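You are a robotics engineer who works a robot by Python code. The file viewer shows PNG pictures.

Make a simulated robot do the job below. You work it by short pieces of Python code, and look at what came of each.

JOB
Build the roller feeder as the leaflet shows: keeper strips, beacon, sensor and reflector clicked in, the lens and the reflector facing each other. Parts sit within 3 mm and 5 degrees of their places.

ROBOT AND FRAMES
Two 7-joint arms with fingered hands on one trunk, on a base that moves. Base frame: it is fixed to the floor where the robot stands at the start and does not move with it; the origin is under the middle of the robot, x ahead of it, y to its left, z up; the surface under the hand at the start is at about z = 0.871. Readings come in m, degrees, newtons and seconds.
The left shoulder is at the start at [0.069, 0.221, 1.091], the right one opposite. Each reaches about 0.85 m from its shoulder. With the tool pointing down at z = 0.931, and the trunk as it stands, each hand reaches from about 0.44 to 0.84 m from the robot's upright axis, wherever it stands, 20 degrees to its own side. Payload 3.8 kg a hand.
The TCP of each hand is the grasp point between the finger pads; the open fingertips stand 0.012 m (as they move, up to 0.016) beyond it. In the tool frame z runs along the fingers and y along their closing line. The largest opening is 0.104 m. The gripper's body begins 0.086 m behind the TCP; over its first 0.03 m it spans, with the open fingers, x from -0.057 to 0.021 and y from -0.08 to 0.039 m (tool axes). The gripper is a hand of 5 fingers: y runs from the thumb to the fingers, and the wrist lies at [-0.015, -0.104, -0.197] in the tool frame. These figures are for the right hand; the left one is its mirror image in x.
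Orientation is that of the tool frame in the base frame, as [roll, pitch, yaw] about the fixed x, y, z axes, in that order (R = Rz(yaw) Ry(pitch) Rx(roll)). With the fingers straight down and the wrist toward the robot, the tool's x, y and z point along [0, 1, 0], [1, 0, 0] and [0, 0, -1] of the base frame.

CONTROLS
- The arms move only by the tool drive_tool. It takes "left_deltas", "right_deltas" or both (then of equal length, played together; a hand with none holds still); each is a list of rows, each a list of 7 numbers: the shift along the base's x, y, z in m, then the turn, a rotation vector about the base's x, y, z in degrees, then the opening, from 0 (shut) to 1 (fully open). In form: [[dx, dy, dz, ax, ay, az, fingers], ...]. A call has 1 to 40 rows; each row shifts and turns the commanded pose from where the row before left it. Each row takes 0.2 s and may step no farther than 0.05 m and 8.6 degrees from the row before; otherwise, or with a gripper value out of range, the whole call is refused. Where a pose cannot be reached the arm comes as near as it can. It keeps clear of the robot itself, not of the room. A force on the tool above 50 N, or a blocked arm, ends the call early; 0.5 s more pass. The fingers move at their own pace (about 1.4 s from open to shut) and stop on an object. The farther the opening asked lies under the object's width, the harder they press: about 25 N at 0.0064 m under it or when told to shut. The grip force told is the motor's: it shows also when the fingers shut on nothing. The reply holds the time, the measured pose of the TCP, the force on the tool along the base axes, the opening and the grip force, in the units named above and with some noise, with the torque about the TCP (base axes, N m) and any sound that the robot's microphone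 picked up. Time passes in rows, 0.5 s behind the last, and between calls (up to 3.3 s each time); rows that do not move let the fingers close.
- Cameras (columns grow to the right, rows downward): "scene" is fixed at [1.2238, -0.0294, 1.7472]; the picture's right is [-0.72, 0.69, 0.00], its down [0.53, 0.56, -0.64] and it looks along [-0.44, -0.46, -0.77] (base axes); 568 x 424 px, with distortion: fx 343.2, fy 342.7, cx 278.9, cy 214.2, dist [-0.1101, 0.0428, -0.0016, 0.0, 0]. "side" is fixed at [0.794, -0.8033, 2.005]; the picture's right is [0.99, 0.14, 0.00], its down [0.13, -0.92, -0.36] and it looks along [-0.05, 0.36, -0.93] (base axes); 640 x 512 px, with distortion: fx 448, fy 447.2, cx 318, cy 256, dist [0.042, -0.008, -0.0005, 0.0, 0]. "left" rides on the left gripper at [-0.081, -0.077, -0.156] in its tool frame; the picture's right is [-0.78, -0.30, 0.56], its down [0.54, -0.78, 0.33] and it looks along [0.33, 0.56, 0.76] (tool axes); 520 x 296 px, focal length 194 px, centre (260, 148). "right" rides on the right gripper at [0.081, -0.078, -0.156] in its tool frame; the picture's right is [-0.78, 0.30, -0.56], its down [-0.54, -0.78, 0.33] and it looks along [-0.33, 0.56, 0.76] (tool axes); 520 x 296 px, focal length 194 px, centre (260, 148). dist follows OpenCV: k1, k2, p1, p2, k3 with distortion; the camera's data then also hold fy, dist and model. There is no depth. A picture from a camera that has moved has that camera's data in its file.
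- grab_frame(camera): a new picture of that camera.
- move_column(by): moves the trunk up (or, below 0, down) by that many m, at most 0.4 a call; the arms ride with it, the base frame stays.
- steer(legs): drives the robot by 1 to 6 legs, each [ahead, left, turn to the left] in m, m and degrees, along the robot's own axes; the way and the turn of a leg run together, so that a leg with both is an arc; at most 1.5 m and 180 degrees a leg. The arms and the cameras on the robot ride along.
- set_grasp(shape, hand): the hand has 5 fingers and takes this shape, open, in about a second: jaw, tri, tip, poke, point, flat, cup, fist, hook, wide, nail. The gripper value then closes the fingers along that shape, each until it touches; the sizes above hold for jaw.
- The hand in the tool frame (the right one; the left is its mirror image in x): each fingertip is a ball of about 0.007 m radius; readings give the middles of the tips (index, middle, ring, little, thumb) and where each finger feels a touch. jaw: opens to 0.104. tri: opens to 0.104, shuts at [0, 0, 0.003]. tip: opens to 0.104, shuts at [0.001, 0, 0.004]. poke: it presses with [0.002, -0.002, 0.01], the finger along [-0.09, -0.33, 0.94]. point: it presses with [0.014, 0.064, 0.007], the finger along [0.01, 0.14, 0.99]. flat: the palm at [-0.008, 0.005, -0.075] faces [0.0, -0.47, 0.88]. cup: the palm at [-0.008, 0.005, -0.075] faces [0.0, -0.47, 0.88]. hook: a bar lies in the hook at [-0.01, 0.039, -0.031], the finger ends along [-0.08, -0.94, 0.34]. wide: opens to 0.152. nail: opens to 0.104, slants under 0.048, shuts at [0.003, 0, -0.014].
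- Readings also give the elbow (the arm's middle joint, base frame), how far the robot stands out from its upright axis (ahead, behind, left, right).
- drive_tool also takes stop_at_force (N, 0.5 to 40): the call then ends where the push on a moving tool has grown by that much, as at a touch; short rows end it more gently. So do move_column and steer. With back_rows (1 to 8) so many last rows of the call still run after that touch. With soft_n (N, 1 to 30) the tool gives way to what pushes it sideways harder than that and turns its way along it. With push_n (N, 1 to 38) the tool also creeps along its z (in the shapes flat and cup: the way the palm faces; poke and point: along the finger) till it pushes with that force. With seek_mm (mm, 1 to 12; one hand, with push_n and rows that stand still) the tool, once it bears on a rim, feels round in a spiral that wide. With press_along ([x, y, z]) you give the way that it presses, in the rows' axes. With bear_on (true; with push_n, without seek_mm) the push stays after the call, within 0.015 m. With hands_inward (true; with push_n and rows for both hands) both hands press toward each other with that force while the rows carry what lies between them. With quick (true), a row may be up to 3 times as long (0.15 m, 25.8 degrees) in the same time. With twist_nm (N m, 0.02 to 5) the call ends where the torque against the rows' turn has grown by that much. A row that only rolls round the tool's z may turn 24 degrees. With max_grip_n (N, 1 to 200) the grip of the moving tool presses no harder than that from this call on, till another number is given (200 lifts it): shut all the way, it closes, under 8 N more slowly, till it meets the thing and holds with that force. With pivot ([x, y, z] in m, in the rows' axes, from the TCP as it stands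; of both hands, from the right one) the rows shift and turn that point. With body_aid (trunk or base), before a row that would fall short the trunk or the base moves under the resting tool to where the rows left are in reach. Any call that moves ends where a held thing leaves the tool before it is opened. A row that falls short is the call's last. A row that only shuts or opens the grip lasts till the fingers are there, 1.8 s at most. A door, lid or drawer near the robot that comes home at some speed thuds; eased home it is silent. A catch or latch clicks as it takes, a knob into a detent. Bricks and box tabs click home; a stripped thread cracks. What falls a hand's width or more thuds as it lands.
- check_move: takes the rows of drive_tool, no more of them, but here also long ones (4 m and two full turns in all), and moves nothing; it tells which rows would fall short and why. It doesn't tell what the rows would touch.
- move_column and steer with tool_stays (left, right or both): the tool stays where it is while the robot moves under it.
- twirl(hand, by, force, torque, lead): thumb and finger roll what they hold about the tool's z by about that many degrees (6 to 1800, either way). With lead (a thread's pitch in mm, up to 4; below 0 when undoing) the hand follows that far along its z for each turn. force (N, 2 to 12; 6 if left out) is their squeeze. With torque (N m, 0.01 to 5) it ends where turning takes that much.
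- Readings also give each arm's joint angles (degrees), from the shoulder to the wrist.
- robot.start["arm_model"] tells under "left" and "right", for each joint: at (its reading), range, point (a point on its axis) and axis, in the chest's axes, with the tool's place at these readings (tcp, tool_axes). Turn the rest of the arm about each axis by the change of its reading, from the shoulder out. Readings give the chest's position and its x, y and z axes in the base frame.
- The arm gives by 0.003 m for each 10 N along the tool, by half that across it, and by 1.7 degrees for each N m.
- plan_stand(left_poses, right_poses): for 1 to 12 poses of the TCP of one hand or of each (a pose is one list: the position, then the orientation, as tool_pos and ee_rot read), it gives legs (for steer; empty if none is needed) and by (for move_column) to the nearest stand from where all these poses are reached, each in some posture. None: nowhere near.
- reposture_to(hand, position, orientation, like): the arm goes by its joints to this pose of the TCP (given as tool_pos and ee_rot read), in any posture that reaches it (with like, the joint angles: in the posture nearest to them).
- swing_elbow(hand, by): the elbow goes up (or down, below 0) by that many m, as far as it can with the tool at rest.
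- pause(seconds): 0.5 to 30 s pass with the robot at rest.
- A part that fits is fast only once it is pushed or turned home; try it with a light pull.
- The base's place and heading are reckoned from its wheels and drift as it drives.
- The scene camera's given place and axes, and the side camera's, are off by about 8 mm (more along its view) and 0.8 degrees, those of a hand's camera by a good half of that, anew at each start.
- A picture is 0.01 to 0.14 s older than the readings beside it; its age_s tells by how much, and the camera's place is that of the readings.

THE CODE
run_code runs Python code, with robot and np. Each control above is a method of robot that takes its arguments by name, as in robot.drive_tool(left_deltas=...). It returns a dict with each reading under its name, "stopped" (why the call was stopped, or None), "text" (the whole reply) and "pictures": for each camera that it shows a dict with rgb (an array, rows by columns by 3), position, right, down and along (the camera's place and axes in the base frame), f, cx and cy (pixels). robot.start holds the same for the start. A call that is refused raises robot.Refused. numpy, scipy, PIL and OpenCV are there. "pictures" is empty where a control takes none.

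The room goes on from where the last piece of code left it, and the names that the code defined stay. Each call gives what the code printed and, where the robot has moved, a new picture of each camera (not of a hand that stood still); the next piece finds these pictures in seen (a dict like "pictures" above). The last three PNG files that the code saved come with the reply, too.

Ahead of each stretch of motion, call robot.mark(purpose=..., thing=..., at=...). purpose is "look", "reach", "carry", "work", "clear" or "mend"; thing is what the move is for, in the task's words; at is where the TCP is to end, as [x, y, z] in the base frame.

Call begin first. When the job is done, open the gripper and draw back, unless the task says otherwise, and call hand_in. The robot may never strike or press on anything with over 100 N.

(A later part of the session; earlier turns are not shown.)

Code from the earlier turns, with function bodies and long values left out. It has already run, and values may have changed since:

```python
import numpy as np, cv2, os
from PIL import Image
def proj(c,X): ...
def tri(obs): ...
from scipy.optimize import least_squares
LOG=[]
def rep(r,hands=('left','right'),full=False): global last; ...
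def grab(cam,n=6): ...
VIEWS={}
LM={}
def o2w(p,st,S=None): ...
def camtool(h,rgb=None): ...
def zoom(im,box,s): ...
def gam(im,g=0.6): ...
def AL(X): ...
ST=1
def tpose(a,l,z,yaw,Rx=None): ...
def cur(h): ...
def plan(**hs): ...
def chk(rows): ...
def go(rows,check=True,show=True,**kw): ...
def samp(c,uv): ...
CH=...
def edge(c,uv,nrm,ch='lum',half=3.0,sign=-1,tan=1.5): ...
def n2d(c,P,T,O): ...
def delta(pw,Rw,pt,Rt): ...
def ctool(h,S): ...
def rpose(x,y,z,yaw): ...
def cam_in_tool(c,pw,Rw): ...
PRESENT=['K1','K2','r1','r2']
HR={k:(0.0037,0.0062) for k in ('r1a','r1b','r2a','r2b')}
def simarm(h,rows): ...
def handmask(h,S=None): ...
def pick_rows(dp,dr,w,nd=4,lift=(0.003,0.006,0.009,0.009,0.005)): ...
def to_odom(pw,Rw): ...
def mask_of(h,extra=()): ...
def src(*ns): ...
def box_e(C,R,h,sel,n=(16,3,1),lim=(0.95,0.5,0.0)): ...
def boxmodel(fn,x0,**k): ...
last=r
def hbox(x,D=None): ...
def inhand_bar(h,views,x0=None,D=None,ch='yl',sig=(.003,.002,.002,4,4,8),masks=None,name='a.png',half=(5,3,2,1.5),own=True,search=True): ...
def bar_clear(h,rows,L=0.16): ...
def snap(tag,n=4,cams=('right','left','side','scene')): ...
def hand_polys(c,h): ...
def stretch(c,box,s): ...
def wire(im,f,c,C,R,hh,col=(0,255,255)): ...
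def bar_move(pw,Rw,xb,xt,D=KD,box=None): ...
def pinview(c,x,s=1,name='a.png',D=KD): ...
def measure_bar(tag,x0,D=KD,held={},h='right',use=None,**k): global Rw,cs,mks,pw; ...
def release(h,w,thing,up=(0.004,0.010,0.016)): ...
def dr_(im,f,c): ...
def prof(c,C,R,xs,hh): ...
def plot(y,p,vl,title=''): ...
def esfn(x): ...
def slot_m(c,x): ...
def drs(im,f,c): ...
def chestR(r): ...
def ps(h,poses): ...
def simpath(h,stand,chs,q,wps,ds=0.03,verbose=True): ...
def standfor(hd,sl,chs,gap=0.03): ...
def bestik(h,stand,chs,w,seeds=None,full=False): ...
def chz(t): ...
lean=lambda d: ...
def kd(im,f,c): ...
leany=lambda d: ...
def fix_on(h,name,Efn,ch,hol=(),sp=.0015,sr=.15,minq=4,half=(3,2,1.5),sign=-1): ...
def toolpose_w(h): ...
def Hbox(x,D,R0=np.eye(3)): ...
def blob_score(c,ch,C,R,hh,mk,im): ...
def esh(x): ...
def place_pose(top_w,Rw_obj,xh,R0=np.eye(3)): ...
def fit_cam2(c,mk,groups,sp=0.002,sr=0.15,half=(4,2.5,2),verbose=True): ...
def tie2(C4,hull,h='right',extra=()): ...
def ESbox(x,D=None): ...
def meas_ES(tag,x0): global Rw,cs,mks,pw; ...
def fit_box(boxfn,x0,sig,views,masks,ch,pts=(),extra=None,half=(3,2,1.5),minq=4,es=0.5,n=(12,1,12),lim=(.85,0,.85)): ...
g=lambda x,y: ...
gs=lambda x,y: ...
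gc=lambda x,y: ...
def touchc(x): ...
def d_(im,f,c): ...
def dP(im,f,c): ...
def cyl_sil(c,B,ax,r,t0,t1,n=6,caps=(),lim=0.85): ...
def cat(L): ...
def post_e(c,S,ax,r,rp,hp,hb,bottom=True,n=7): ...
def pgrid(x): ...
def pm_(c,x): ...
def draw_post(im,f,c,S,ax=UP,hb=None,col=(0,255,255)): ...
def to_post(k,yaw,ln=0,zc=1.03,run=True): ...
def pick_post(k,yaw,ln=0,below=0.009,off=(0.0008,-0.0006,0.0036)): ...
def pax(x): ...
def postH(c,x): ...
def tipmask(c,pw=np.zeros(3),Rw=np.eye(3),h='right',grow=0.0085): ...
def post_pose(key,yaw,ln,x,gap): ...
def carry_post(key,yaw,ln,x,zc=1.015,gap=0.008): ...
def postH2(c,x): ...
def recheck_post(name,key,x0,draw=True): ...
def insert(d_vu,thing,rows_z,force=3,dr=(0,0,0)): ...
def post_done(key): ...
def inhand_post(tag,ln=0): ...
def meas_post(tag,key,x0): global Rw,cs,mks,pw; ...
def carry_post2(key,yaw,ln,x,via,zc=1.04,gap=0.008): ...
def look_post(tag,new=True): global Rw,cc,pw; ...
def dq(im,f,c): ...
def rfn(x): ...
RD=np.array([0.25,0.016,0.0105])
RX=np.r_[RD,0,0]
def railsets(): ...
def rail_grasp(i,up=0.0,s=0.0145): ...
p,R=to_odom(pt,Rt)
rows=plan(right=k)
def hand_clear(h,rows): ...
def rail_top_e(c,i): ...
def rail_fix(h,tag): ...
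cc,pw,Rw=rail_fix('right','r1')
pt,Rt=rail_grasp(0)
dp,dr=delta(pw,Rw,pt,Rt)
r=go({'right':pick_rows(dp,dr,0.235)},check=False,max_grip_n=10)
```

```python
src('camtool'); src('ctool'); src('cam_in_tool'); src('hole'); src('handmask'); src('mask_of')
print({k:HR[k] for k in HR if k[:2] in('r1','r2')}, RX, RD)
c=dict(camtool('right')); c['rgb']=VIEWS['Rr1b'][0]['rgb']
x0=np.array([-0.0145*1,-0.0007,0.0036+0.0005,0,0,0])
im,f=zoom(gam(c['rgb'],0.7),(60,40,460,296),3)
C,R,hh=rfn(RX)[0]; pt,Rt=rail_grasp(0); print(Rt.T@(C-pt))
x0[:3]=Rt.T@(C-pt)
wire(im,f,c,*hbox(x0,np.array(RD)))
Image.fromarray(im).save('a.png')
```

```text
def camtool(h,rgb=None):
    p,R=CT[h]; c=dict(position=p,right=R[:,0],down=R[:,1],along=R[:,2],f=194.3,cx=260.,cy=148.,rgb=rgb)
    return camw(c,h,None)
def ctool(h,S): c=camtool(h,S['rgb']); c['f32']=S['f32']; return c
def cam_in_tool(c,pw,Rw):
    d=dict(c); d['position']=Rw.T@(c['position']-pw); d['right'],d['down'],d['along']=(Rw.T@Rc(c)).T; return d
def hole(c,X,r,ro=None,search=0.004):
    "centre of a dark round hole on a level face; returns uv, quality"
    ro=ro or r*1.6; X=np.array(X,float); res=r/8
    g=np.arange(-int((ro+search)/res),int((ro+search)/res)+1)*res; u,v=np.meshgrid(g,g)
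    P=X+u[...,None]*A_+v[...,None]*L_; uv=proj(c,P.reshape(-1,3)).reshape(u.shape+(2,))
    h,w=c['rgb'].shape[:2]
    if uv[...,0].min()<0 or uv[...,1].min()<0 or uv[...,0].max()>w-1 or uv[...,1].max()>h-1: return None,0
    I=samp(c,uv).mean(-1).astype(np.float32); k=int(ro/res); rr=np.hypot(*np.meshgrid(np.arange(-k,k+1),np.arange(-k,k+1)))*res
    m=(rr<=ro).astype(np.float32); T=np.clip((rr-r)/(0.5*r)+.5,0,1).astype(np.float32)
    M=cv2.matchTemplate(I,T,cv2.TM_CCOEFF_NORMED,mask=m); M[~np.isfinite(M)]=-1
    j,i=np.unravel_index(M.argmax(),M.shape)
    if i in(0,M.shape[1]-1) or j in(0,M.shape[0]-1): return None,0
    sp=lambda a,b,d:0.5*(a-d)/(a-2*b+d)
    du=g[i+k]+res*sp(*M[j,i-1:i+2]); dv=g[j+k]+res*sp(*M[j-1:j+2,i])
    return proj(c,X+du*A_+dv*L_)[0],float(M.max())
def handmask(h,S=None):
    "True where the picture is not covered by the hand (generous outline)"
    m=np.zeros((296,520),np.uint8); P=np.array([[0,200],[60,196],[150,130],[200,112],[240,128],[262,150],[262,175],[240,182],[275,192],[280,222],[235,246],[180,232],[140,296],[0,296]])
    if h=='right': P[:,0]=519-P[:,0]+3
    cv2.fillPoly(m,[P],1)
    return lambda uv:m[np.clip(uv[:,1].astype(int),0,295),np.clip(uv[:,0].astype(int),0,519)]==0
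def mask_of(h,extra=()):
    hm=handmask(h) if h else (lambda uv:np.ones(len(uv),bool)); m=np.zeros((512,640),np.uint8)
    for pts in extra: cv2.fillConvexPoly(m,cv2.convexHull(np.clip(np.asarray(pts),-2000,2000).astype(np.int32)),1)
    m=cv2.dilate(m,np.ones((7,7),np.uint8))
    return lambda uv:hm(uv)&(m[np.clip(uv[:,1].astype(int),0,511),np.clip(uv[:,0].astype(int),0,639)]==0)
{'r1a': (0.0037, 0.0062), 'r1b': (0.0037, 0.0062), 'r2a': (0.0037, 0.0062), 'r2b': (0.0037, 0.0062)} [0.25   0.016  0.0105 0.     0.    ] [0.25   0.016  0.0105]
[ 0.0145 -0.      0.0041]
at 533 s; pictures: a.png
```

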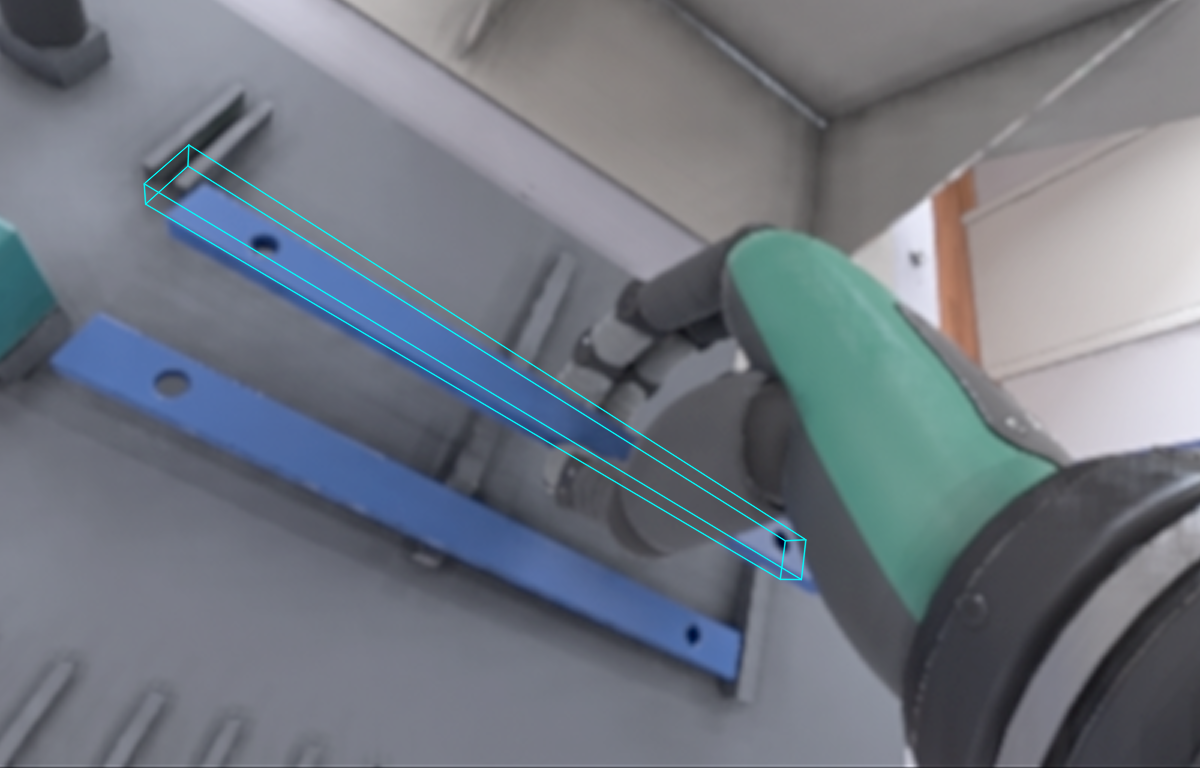

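```python
RD=np.array(RD); print(CH['blue'])
mkh=lambda uv:tipmask('right')(uv) if False else handmask('right')(uv)
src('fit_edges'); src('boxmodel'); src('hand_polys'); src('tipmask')
x=inhand_bar('right',[c],x0=x0,D=RD,ch='blue',masks=[handmask('right')],sig=(.002,.001,.002,4,8,8))
C,R,hh=hbox(x,RD)
im,f=zoom(gam(c['rgb'],0.7),(60,40,460,296),3); wire(im,f,c,C,R,hh)
Image.fromarray(im).save('a.png')
sd_=grab('side',5); 
Image.fromarray(cv2.resize(sd_['rgb'][170:320,290:440],None,fx=6,fy=6,interpolation=cv2.INTER_CUBIC)).save('b.png')
```

```text
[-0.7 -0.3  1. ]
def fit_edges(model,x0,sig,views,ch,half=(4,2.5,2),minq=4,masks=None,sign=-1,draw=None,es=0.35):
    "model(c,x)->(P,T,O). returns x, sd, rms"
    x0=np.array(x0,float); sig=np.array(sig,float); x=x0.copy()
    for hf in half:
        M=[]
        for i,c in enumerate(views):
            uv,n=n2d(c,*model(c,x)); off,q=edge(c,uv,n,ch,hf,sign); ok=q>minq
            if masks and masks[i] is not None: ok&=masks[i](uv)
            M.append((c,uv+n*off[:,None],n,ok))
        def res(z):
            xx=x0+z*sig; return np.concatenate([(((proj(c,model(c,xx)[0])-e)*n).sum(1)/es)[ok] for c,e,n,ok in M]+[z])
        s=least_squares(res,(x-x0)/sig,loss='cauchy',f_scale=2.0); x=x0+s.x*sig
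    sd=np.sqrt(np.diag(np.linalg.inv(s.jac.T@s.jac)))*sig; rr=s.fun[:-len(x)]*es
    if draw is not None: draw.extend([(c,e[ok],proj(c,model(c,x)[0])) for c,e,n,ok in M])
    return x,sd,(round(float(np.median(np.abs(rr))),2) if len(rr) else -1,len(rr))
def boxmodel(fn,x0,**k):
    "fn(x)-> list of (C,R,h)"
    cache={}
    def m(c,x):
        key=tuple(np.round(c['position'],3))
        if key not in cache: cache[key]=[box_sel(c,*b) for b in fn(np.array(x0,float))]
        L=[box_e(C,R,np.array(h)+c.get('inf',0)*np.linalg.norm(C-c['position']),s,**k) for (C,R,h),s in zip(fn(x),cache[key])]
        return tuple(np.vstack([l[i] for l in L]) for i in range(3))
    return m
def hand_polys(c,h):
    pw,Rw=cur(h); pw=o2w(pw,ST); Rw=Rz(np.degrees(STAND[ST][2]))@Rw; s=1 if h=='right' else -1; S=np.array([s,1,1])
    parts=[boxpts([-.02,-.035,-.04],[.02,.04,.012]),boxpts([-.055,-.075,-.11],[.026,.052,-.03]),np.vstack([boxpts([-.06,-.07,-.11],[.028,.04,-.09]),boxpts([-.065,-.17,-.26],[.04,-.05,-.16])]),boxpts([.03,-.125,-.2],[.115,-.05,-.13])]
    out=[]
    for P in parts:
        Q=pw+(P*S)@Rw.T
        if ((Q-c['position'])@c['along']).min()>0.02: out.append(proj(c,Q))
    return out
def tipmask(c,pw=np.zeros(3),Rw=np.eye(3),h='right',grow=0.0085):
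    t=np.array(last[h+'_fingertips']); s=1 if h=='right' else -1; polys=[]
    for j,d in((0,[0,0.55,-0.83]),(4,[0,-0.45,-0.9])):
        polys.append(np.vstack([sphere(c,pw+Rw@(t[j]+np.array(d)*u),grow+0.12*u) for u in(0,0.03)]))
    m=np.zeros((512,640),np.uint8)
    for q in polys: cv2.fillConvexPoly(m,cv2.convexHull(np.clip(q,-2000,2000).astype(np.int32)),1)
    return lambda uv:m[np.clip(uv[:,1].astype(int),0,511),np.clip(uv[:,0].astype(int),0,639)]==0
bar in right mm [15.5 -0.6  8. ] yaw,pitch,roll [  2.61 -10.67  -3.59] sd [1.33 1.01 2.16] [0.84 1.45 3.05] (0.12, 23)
at 533 s; pictures: a.png, b.png
```

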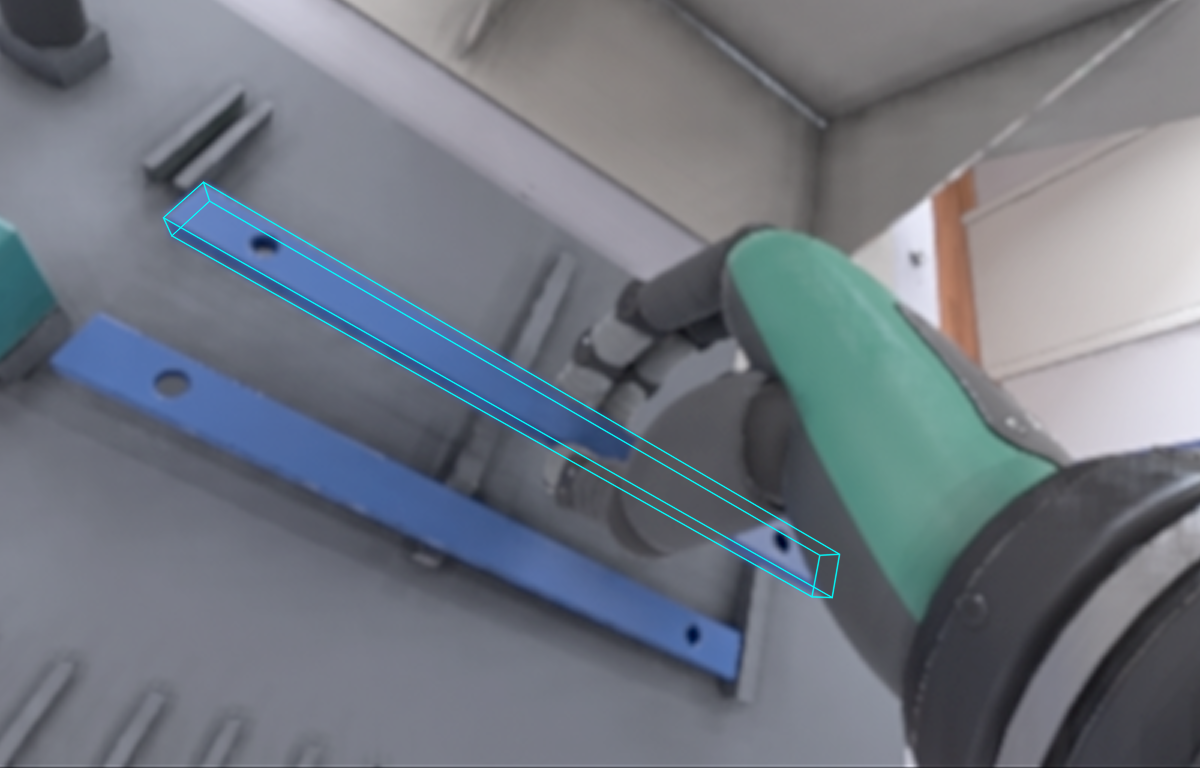

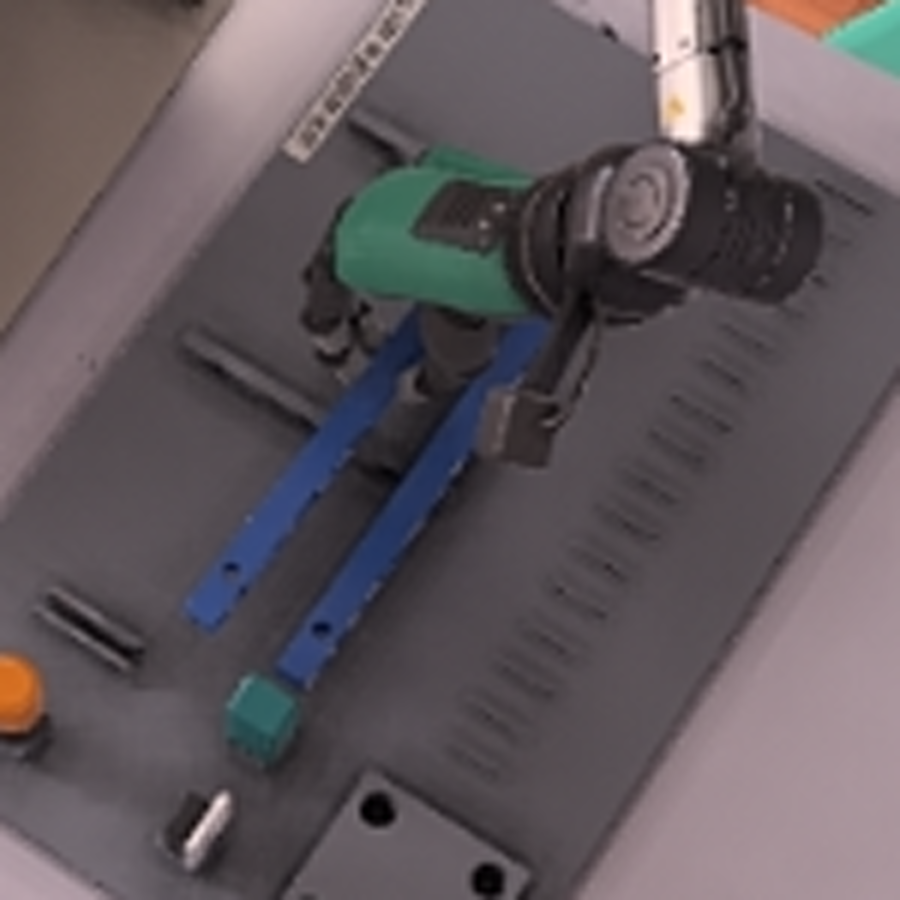

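```python
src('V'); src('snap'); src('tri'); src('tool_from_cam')
C4=snap('r1h',6)
print(type(C4),C4.keys())
for k in ['r1a','r1b','r2a','r2b']: print(k,AL(LM[k]))
```

```text
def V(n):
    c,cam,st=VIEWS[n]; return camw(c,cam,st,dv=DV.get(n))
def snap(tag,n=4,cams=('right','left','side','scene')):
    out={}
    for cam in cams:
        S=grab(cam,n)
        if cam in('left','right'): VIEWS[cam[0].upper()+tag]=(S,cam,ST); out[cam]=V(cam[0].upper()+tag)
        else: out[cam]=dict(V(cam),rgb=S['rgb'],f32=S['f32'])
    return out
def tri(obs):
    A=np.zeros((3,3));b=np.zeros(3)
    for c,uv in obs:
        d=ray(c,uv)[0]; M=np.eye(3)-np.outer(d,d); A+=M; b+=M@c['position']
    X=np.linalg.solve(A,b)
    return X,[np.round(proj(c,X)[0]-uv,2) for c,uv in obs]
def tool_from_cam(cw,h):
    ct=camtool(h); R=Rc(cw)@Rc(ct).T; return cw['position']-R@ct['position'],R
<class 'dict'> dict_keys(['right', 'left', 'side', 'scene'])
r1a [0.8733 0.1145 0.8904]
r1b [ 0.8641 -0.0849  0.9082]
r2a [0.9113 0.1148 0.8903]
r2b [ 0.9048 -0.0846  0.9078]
at 533 s; pictures: none, as the robot has not moved
```

```python
cR,cS,cN=C4['right'],C4['side'],C4['scene']
print(proj(cR,[LM['r2a'],LM['r2b']]),proj(cS,[LM['r2a'],LM['r2b']]),proj(cN,[LM['r2a'],LM['r2b']]))
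ims=[]
for cc_,box in((cR,(90,90,210,210)),(cR,(260,190,350,280)),(cS,(310,240,370,300)),(cN,(285,215,345,315))):
    im,f=zoom(gam(cc_['rgb'],0.7),box,600/(box[3]-box[1])); ims.append(im[:598])
Image.fromarray(np.hstack(ims)).save('a.png')
X,e=tri([(cR,(148,121)),(cS,(328.1,264.2))]); print(AL(X),e)
pw0,Rw0=toolpose_w('right'); print(AL(pw0),Rw0.T@(X-pw0))
```

```text
[[289.2173 251.9706]
 [113.5255 167.301 ]] [[381.6622 219.0712]
 [343.2849 274.5124]] [[312.0899 301.8864]
 [287.449  240.5999]]
[ 0.8583 -0.0837  0.9182] [array([-0.29,  0.15]), array([-0.05, -0.11])]
[0.8695 0.0329 0.9282] [0.1156 0.0059 0.0208]
at 533 s; pictures: none, as the robot has not moved
```

```python
p1=last['pictures']['right']; print({k:v for k,v in p1.items() if k!='rgb'})
a_=p1['rgb']; b_=cR['rgb']
ims=[zoom(gam(z,0.7),(90,80,230,200),5)[0] for z in(a_,b_)]
Image.fromarray(np.hstack(ims)).save('a.png')
print(last['text'][:600])
print([ (l.get('clock'),l.get('right_wrist_force'),l.get('right_wrist_torque')) for l in LOG[-4:]])
```

```text
Traceback (most recent call last):
  File "code189", line 1, in <module>
    p1=last['pictures']['right']; print({k:v for k,v in p1.items() if k!='rgb'})
       ~~~~~~~~~~~~~~~~^^^^^^^^^
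KeyError: 'right'
at 533 s; pictures: none, as the robot has not moved
```

```python
r=robot.pause(seconds=3); rep(r,['right'])
C5=snap('r1i',6,cams=('right','side'))
ims=[zoom(gam(z,0.7),(90,80,230,200),5)[0] for z in(cR['rgb'],C5['right']['rgb'])]
Image.fromarray(np.hstack(ims)).save('a.png')
print(last['right_fingertips'])
```

```text
t=535.7 stopped=None
 right: p=[0.8726, -0.2749, 0.9281] rot=[179.8, -5.3, -108.2] F=[0.1, 0.1, -0.9] T=[0.0, -0.02, 0.03] w=0.0126 g=9.4 q=[74.8, 22.6, -73.2, 54.9, 36.8, -104.4, 122.7] el=[0.9179, 0.0471, 1.1482]
 left_mean force: [-0.12, -0.04, 0.0]
 right_mean force: [0.08, 0.13, -1.02]
 right_touch: [[0.0094, 0.0068, 0.0036], [-0.0093, 0.0063, 0.0029], None, None, [0.0003, -0.0092, 0.0033]]
[[0.009, 0.0112, 0.0041], [-0.0097, 0.0116, 0.0046], [-0.0245, -0.0048, -0.0645], [-0.0365, -0.0061, -0.0704], [-0.0004, -0.0146, 0.0027]]
at 536 s; pictures: scene, side, a.png
```

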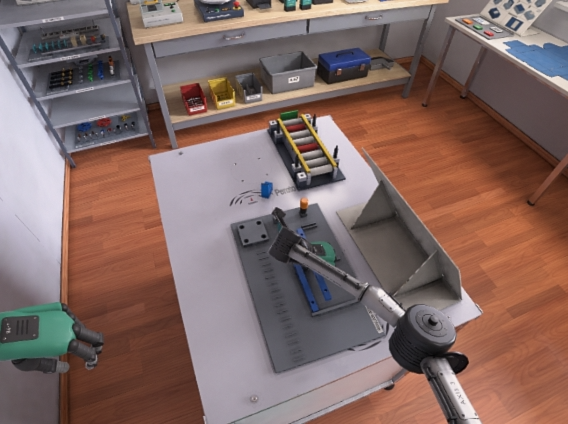

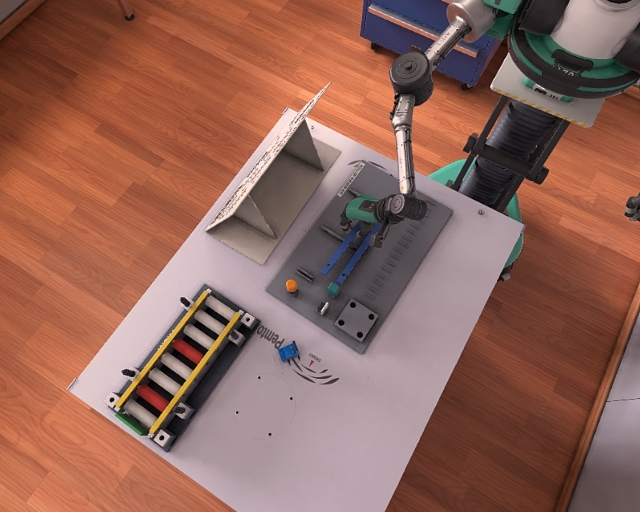

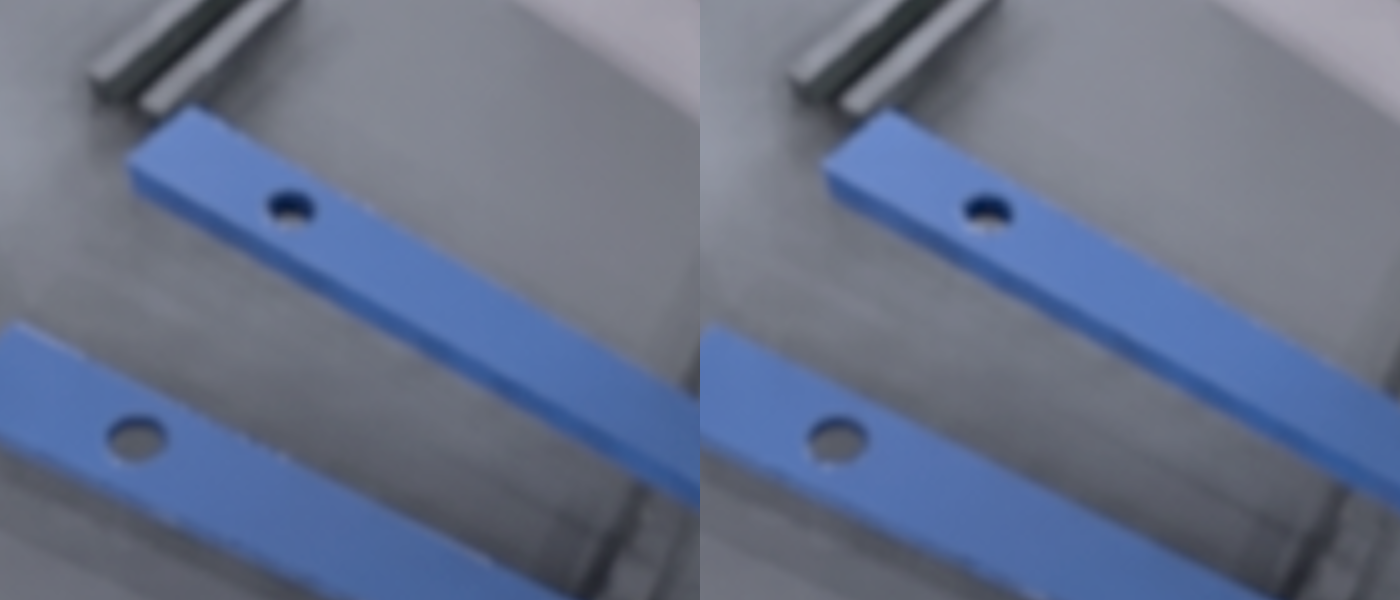

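```python
def darkc(c,uv,r=6):
    x,y=np.round(uv).astype(int); I=c['f32'][y-r:y+r+1,x-r:x+r+1,2].astype(float); w=np.clip(np.median(I)*0.8-I,0,None); yy,xx=np.mgrid[-r:r+1,-r:r+1]
    return np.array([x+(w*xx).sum()/w.sum(),y+(w*yy).sum()/w.sum()])
print(darkc(cR,(148,121)),darkc(C5['right'],(148,121)))
for i in range(3):
    r=robot.pause(seconds=3); last=r
    S=grab('right',4); print(r['clock'],darkc(S,(148,121)),r['right_touch'],r['right_grasp_force'],r['right_fingertips'][4])
```

```text
[147.6877 120.9302] [147.1784 121.5952]
538.7 [145.7714 121.1019] [[0.0082, 0.0069, 0.003], [-0.0088, 0.0061, 0.004], None, None, [0.0, -0.0098, 0.0024]] 10.1 [-0.0004, -0.0146, 0.0027]
541.7 [145.7687 121.0941] [[0.0087, 0.0074, 0.003], [-0.0084, 0.0056, 0.0038], None, None, [0.0004, -0.0095, 0.0032]] 9.9 [-0.0004, -0.0146, 0.0027]
544.7 [145.7654 121.0919] [[0.009, 0.0073, 0.002], [-0.0097, 0.0062, 0.0046], None, None, [0.0001, -0.0104, 0.0029]] 9.8 [-0.0004, -0.0146, 0.0027]
at 545 s; pictures: scene, side
```

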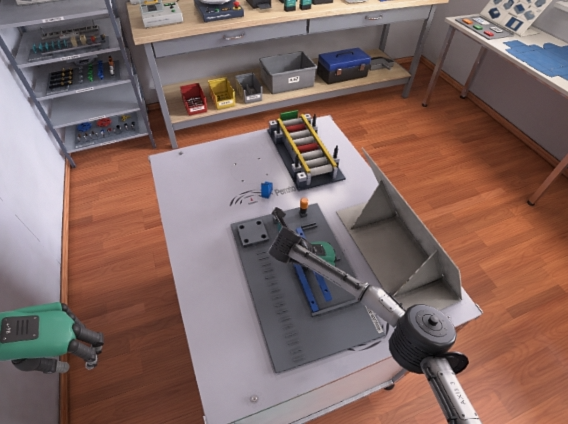

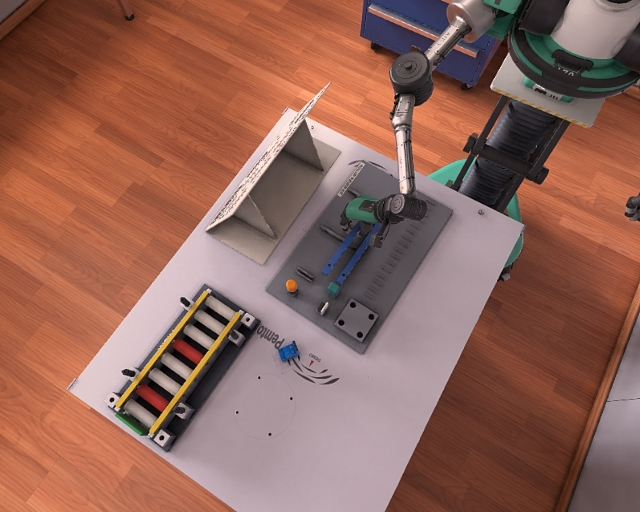

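```python
C5=snap('r1j',6,cams=('right','side','scene'))
ct=ctool('right',VIEWS['Rr1j'][0])
def hole3(c,X,ex,ey,r=0.0037,ro=0.0062,search=0.004):
    res=r/8; g=np.arange(-int((ro+search)/res),int((ro+search)/res)+1)*res; u,v=np.meshgrid(g,g)
    P=X+u[...,None]*ex+v[...,None]*ey
    if ((P.reshape(-1,3)-c['position'])@c['along']).min()<0.03: return None,0
    uv=proj(c,P.reshape(-1,3)).reshape(u.shape+(2,)); h,w=c['rgb'].shape[:2]
    if uv[...,0].min()<0 or uv[...,1].min()<0 or uv[...,0].max()>w-1 or uv[...,1].max()>h-1: return None,0
    I=samp(c,uv)[...,2].astype(np.float32); k=int(ro/res); rr=np.hypot(*np.meshgrid(np.arange(-k,k+1),np.arange(-k,k+1)))*res
    m=(rr<=ro).astype(np.float32); T=np.clip((rr-r)/(0.5*r)+.5,0,1).astype(np.float32)
    M=cv2.matchTemplate(I,T,cv2.TM_CCOEFF_NORMED,mask=m); M[~np.isfinite(M)]=-1; j,i=np.unravel_index(M.argmax(),M.shape)
    if i in(0,M.shape[1]-1) or j in(0,M.shape[0]-1): return None,0
    sp=lambda a,b,d:0.5*(a-d)/(a-2*b+d)
    return proj(c,X+(g[i+k]+res*sp(*M[j,i-1:i+2]))*ex+(g[j+k]+res*sp(*M[j-1:j+2,i]))*ey)[0],float(M.max())
def railholes(B,up):
    C,R,hh=B; s=np.sign(R[:,2]@up); return [C+R[:,0]*t+s*R[:,2]*hh[2] for t in(0.1,-0.1)]
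def fit_rail(fn,x0,sig,views,masks,up,half=(4,2.5,2,1.5),ch='lumb',minq=3,qh=0.75,es=0.5,hs=0.25,search=0.004,pri=None,verbose=True):
    "fn(x)->box; edges + hole centres"
    x0=np.array(x0,float); sig=np.array(sig,float); x=x0.copy(); model=boxmodel(lambda x:[fn(x)],x0,n=(30,3,1))
    for it,hf in enumerate(half):
        M=[];Hs=[]
        for i,c in enumerate(views):
            uv,n=n2d(c,*model(c,x)); off,q=edge(c,uv,n,ch,hf,-1); ok=q>minq
            if masks[i] is not None: ok&=masks[i](uv)
            M.append((c,uv+n*off[:,None],n,ok)); B=fn(x)
            for j,X in enumerate(railholes(B,up)):
                h_,qq=hole3(c,X,B[1][:,0],B[1][:,1],search=search)
                if h_ is not None and qq>qh: Hs.append((i,j,h_,qq))
        def res(z):
            xx=x0+z*sig; Hh=railholes(fn(xx),up)
            return np.concatenate([(((proj(c,model(c,xx)[0])-e)*n).sum(1)/es)[ok] for c,e,n,ok in M]+[(proj(views[i],Hh[j])[0]-h_)/hs for i,j,h_,qq in Hs]+([pri(xx)] if pri else [])+[z])
        s=least_squares(res,(x-x0)/sig,loss='cauchy',f_scale=2.0); x=x0+s.x*sig
    sd=np.sqrt(np.diag(np.linalg.inv(s.jac.T@s.jac)))*sig; Hh=railholes(fn(x),up)
    if verbose: print('rail',(x[:3]*1e3).round(1),x[3:].round(2),'sd',(sd[:3]*1e3).round(2),sd[3:].round(2),'n',[int(m[3].sum()) for m in M],'holes',[(i,j,round(qq,2),np.round(h_-proj(views[i],Hh[j])[0],2).tolist()) for i,j,h_,qq in Hs])
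    return x
CH['lumb']=np.array([-0.35,-0.15,1.0],np.float32)*0.9
def draw_rail(im,f,c,B,up):
    wire(im,f,c,*B)
    for X in railholes(B,up):
        t=np.linspace(0,2*np.pi,24); P=X+0.0039*(np.outer(np.cos(t),B[1][:,0])+np.outer(np.sin(t),B[1][:,1]))
        cv2.polylines(im,[np.round(f(proj(c,P))*8).astype(np.int32)],True,(255,255,0),1,cv2.LINE_AA,3)
pw0,Rw0=toolpose_w('right')
cc,pw,Rw=fix_on('right','Rr1j',lambda c:rail_top_e(c,1),'lum',hol=['r2a','r2b'],sp=0.002,half=(3,2,1.5),minq=3)
cs_=cam_in_tool(C5['side'],pw,Rw)
xh=fit_rail(lambda x:hbox(x,RD),[0.0155,-0.0006,0.007,2.5,-10,0],(.002,.001,.002,4,8,8),[ct],[handmask('right')],np.array([0,0,-1.]),search=0.005)
im,f=zoom(gam(ct['rgb'],0.7),(90,80,370,260),5); draw_rail(im,f,ct,hbox(xh,RD),np.array([0,0,-1.])); Image.fromarray(im).save('a.png')
im,f=zoom(gam(cs_['rgb'],0.7),(310,200,400,290),10); draw_rail(im,f,cs_,hbox(xh,RD),np.array([0,0,-1.])); Image.fromarray(im).save('b.png')
```

```text
Rr1j holes [('r2a', [1.3, -1.0]), ('r2b', [3.7, -0.7])]
n 45 med 0.76 shift [ 0.5 -2.  -0.2] [ 0.04 -0.05  0.09]
vis a,l,z [0.8689 0.0293 0.9285] yaw 177.53 lean a,l [-0.35 -5.06]
   read [  0.8694   0.0327   0.9281 177.4017]
rail [15.1 -0.9  7.8] [ 2.45 -8.45  4.68] sd [0.45 0.18 0.37] [0.49 0.47 2.09] n [38] holes [(0, 0, 0.96, [0.04, -0.01]), (0, 1, 0.93, [0.05, -0.07])]
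at 545 s; pictures: a.png, b.png
```

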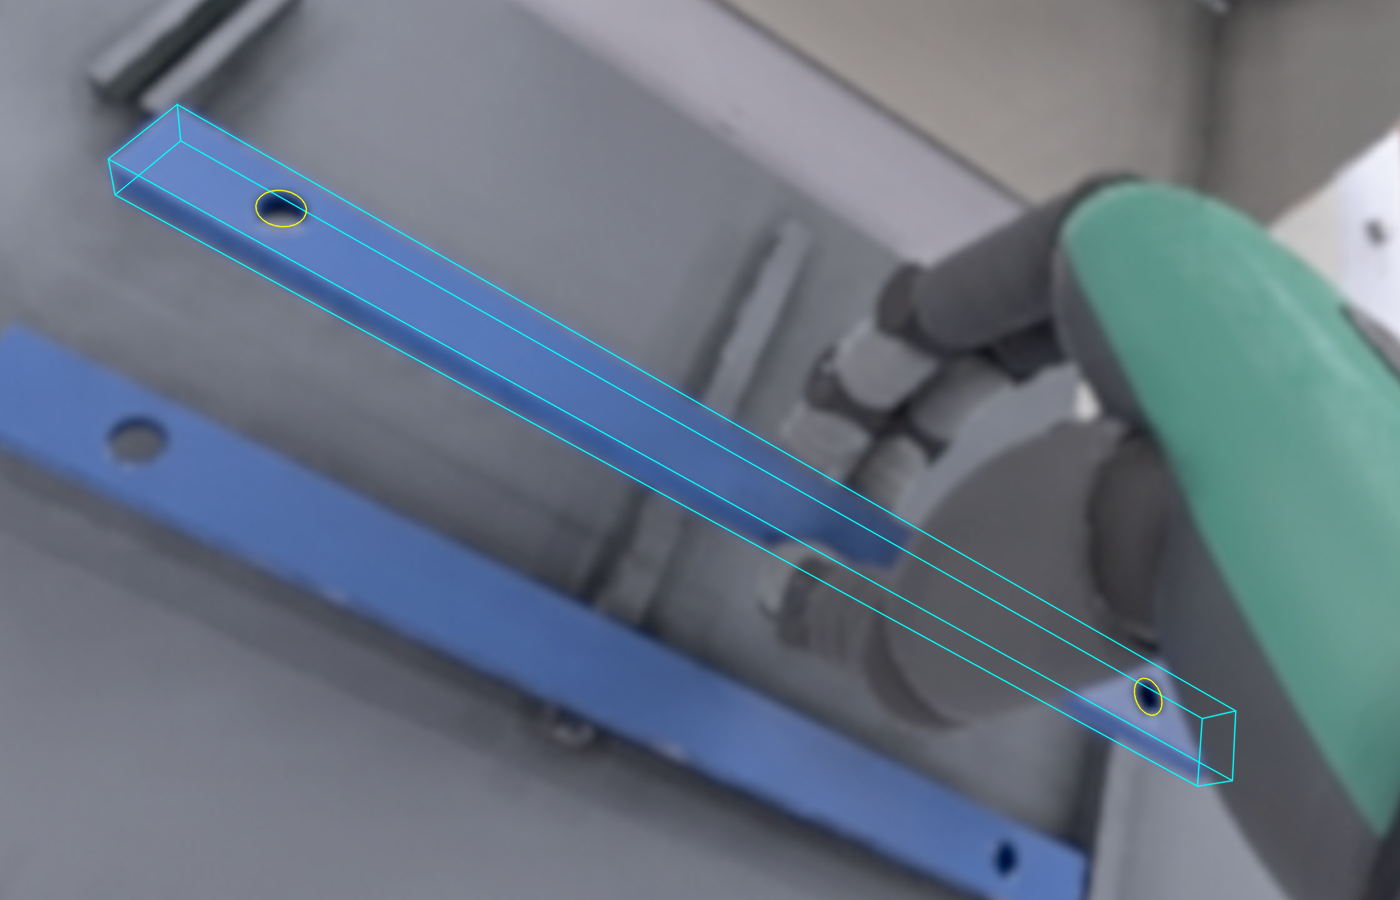

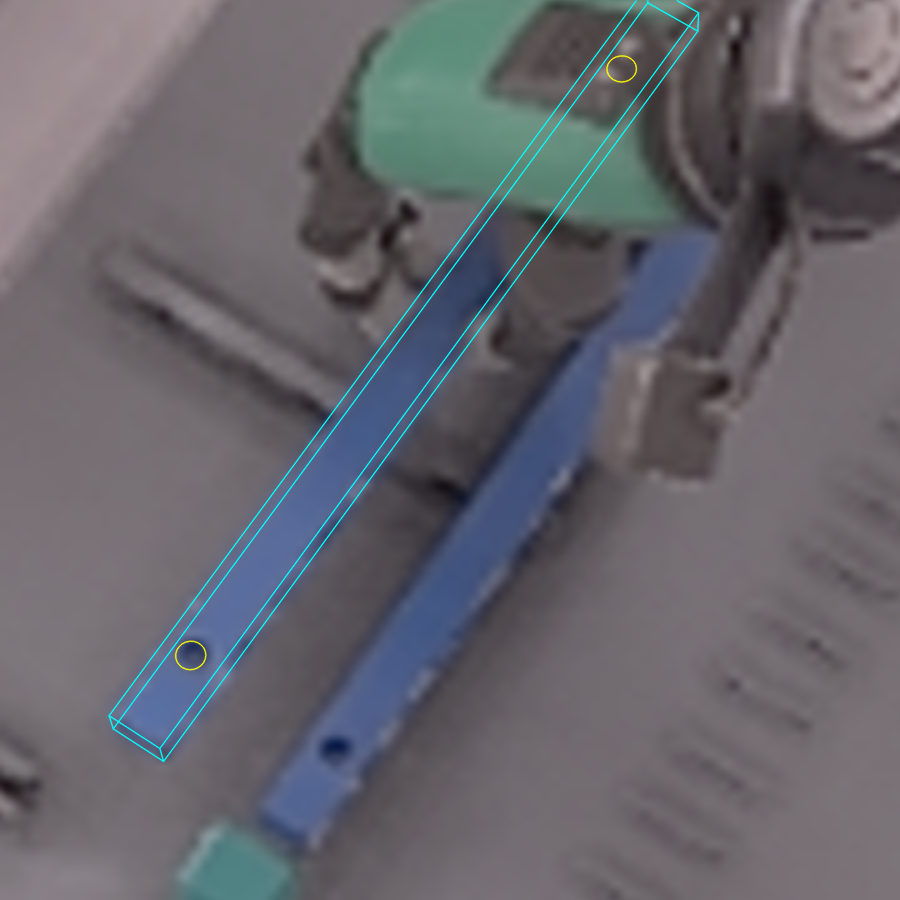

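```python
XH={'right':xh}
p0,R0=cur('right'); pT,RT=rpose(0.45,-0.28,1.22,0)
print(AL(o2w(pT,ST)))
rows=plan(right=dict(pts=[p0+[0,0,0.09],tpose(0.87,0.16,1.12,0)[0],pT],R1=RT,w=0,rspan=(0.2,1),step=0.036))
print(len(rows['right'])); P=bar_clear('right',rows['right'],0.15); simarm('right',rows['right']); print(chk(rows)); print(P[:,:,2].min(1).round(3))
```

```text
[0.8561 0.2001 1.22  ]
21
 bar-leaflet min 0.061
 sim right elbow end [0.638 0.498 1.242] min z 1.149 leaflet dist elbow 0.157 forearm 0.157 q [ 90.  71. -52. 117.  79. -94.  41.]
21 rows: every row is in reach
True
[0.9   0.912 0.931 0.949 0.967 0.985 1.001 1.015 1.028 1.041 1.054 1.067 1.081 1.097 1.113 1.13  1.148 1.166 1.183 1.195 1.2  ]
at 545 s; pictures: scene, side
```

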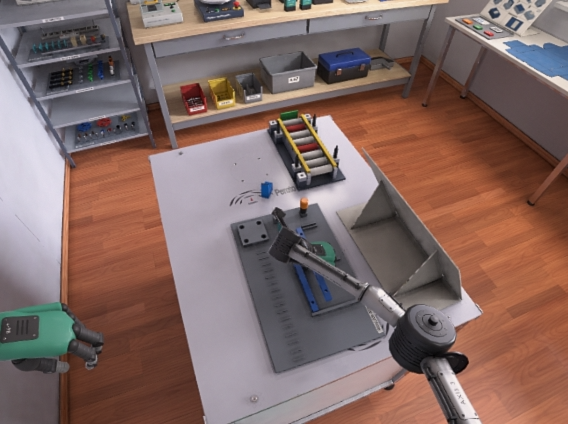

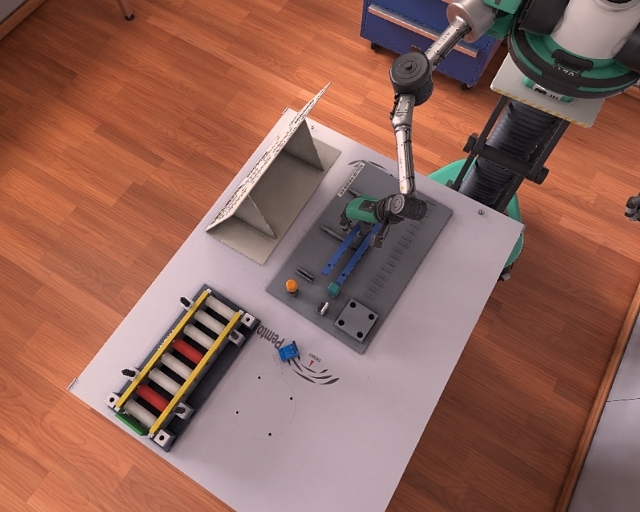

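```python
Rb=hbox(xh*[1,1,1,1,1,0],RD)[1]
rows=plan(right=dict(pts=[p0+[0,0,0.09],tpose(0.87,0.15,1.12,0)[0],pT],R1=RT@Rb.T,w=0,rspan=(0.15,1),step=0.036))
P=bar_clear('right',rows['right'],0.15); simarm('right',rows['right'])
robot.mark(purpose="carry",thing="guide rail 1",at=pT.tolist())
r=go(rows)
def inhand_rail(h,tag,x0,name='a.png'):
    n=h[0].upper()+tag; VIEWS[n]=(grab(h,6),h,ST); ct=ctool(h,VIEWS[n][0]); up=np.array([0,0,-1.])
    x=fit_rail(lambda x:hbox(x,RD),x0,(.002,.001,.002,4,8,8),[ct],[handmask(h)],up,search=0.005)
    im,f=zoom(gam(ct['rgb'],0.7),(70,60,370,270) if h=='right' else (150,60,450,270),4); draw_rail(im,f,ct,hbox(x,RD),up); Image.fromarray(im).save(name); return x
xh=inhand_rail('right','r1k',xh)
```

```text
bar-leaflet min 0.06
 sim right elbow end [0.629 0.518 1.238] min z 1.15 leaflet dist elbow 0.157 forearm 0.156 q [ 87.  75. -50. 115.  86. -87.  39.]
20 rows: every row is in reach
t=549.0 stopped=None
 right: p=[0.9034, -0.1097, 1.2205] rot=[-179.6, -8.3, -11.3] F=[-0.1, -0.3, -1.5] T=[-0.02, 0.04, -0.01] w=0.0121 g=9.9 q=[85.5, 74.6, -47.8, 114.6, 86.1, -88.4, 38.6] el=[0.7735, 0.2526, 1.2364]
 right_touch: [[0.0078, 0.0067, 0.0034], [-0.0085, 0.006, 0.0033], None, None, [0.0, -0.0091, 0.0031]]
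 right joints allow a turn about the tool's z of: [130.0, -110.0]
  table right [  0.8546   0.2001   1.2205 -85.6221]
rail [17.3 -1.5  8.2] [  7.66 -18.29   8.7 ] sd [0.91 0.66 1.38] [1.55 0.79 4.21] n [27] holes [(0, 0, 0.86, [-0.05, -0.34])]
at 549 s; pictures: scene, right, side, a.png
```

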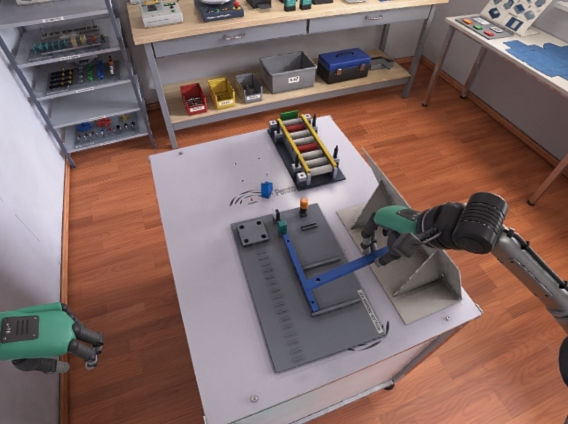

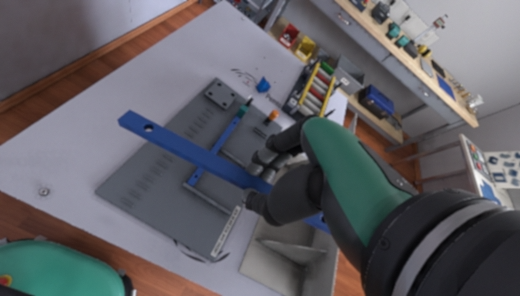

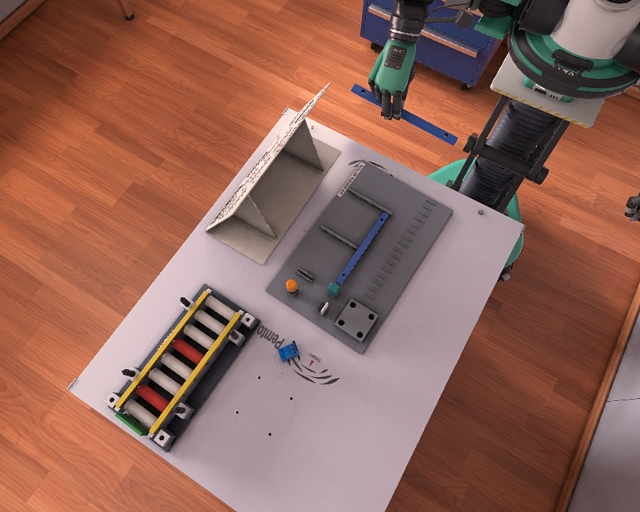

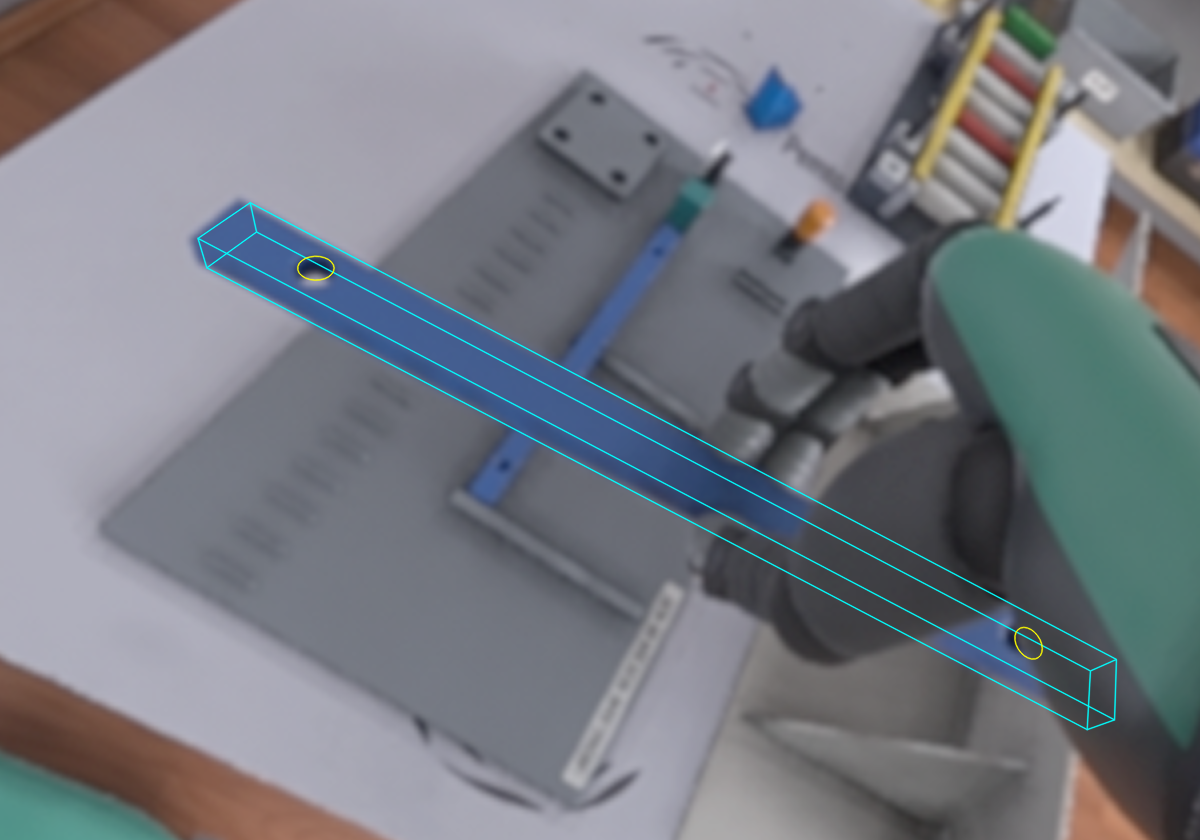

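```python
C5=snap('r1k',6,cams=('right','side','scene')); ct=ctool('right',VIEWS['Rr1k'][0])
pw,Rw=toolpose_w('right')
vs=[ct]+[cam_in_tool(C5[k],pw,Rw) for k in('side','scene')]; up=np.array([0,0,-1.])
ims=[]
for c_ in vs[1:]:
    m=proj(c_,[0.015,0,0.007])[0].astype(int); im,f=zoom(gam(c_['rgb'],0.7),(m[0]-70,m[1]-50,m[0]+70,m[1]+50),6); draw_rail(im,f,c_,hbox(xh,RD),up); ims.append(im); print(m)
Image.fromarray(np.hstack(ims)).save('b.png')
print(last['right_fingertips'])
```

```text
[403 111]
[366 259]
[[0.008, 0.0119, 0.0041], [-0.0097, 0.0116, 0.0046], [-0.0245, -0.0048, -0.0645], [-0.0365, -0.0061, -0.0704], [-0.0004, -0.0146, 0.0027]]
at 549 s; pictures: b.png
```

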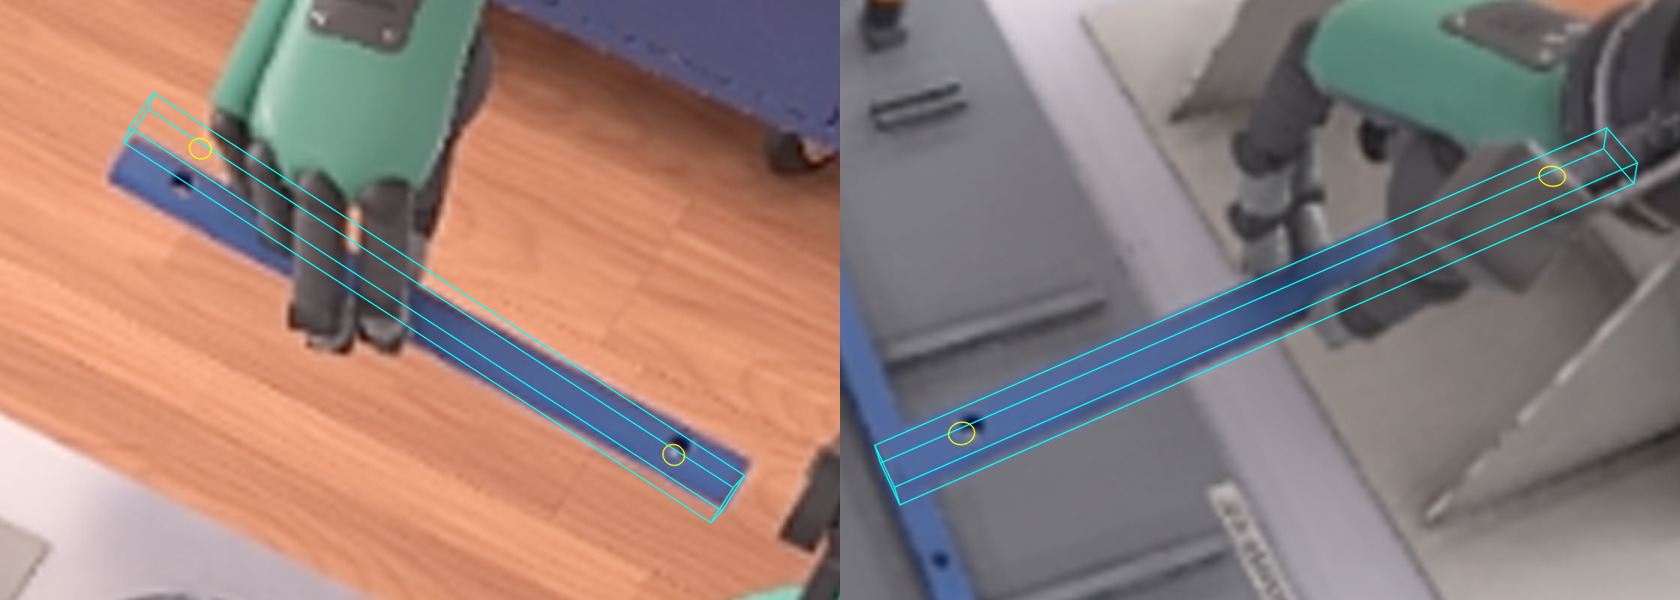

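```python
ob=[(1,1,(363.0,91.2)),(1,0,(445.8,134.8)),(2,0,(317.3,279.6)),(0,0,(148.2,127.5))]
def res(z):
    x=z[:6]; Hh=railholes(hbox(x,RD),up)
    return np.concatenate([(proj(vs[i],Hh[j]+(z[6:9] if i else 0))[0]-uv)/0.4 for i,j,uv in ob]+[z[6:9]/0.002,[(x[5]-5)/5,(x[1]+0.001)/0.001,(x[0]-0.0155)/0.001]])
s=least_squares(res,np.r_[xh,0,0,0],x_scale=[.001]*3+[1]*3+[.001]*3); print((s.x[:3]*1e3).round(1),s.x[3:6].round(1),(s.x[6:]*1e3).round(1),s.fun.round(1))
sh=s.x[6:9]; vs2=[vs[0]]+[dict(c_,position=c_['position']-sh) for c_ in vs[1:]]
def nomask(c_,polys): return mask_of(None,polys)
mk=[handmask('right')]+[mask_of(None,hand_polys(C5[k],'right')) for k in('side','scene')]
xh=fit_rail(lambda x:hbox(x,RD),s.x[:6],(.002,.001,.002,4,8,8),vs2,mk,up,half=(2.5,2,1.5))
ims=[]
for c_ in vs2[1:]:
    m=proj(c_,[0.015,0,0.007])[0].astype(int); im,f=zoom(gam(c_['rgb'],0.7),(m[0]-70,m[1]-50,m[0]+70,m[1]+50),6); draw_rail(im,f,c_,hbox(xh,RD),up); ims.append(im)
Image.fromarray(np.hstack(ims)).save('b.png')
im,f=zoom(gam(ct['rgb'],0.7),(90,80,370,260),5); draw_rail(im,f,ct,hbox(xh,RD),up); Image.fromarray(im).save('a.png')
```

```text
[14.1 -1.  15.1] [  4.6 -12.9   5.1] [ 0.6  1.  -1.5] [-0.3 -0.2 -1.4 -0.9 -1.5  0.9 -0.3 -0.5  0.3  0.5 -0.7  0.  -0.  -1.4]
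rail [14.6  0.6 12.6] [  4.57 -13.64   8.02] sd [0.28 0.22 0.38] [0.74 0.33 3.31] n [21, 35, 26] holes [(0, 0, 0.85, [0.27, -0.17]), (1, 0, 0.83, [0.62, -0.14]), (1, 1, 0.9, [0.44, -0.51]), (2, 0, 0.94, [1.02, -0.31])]
at 549 s; pictures: b.png, a.png
```

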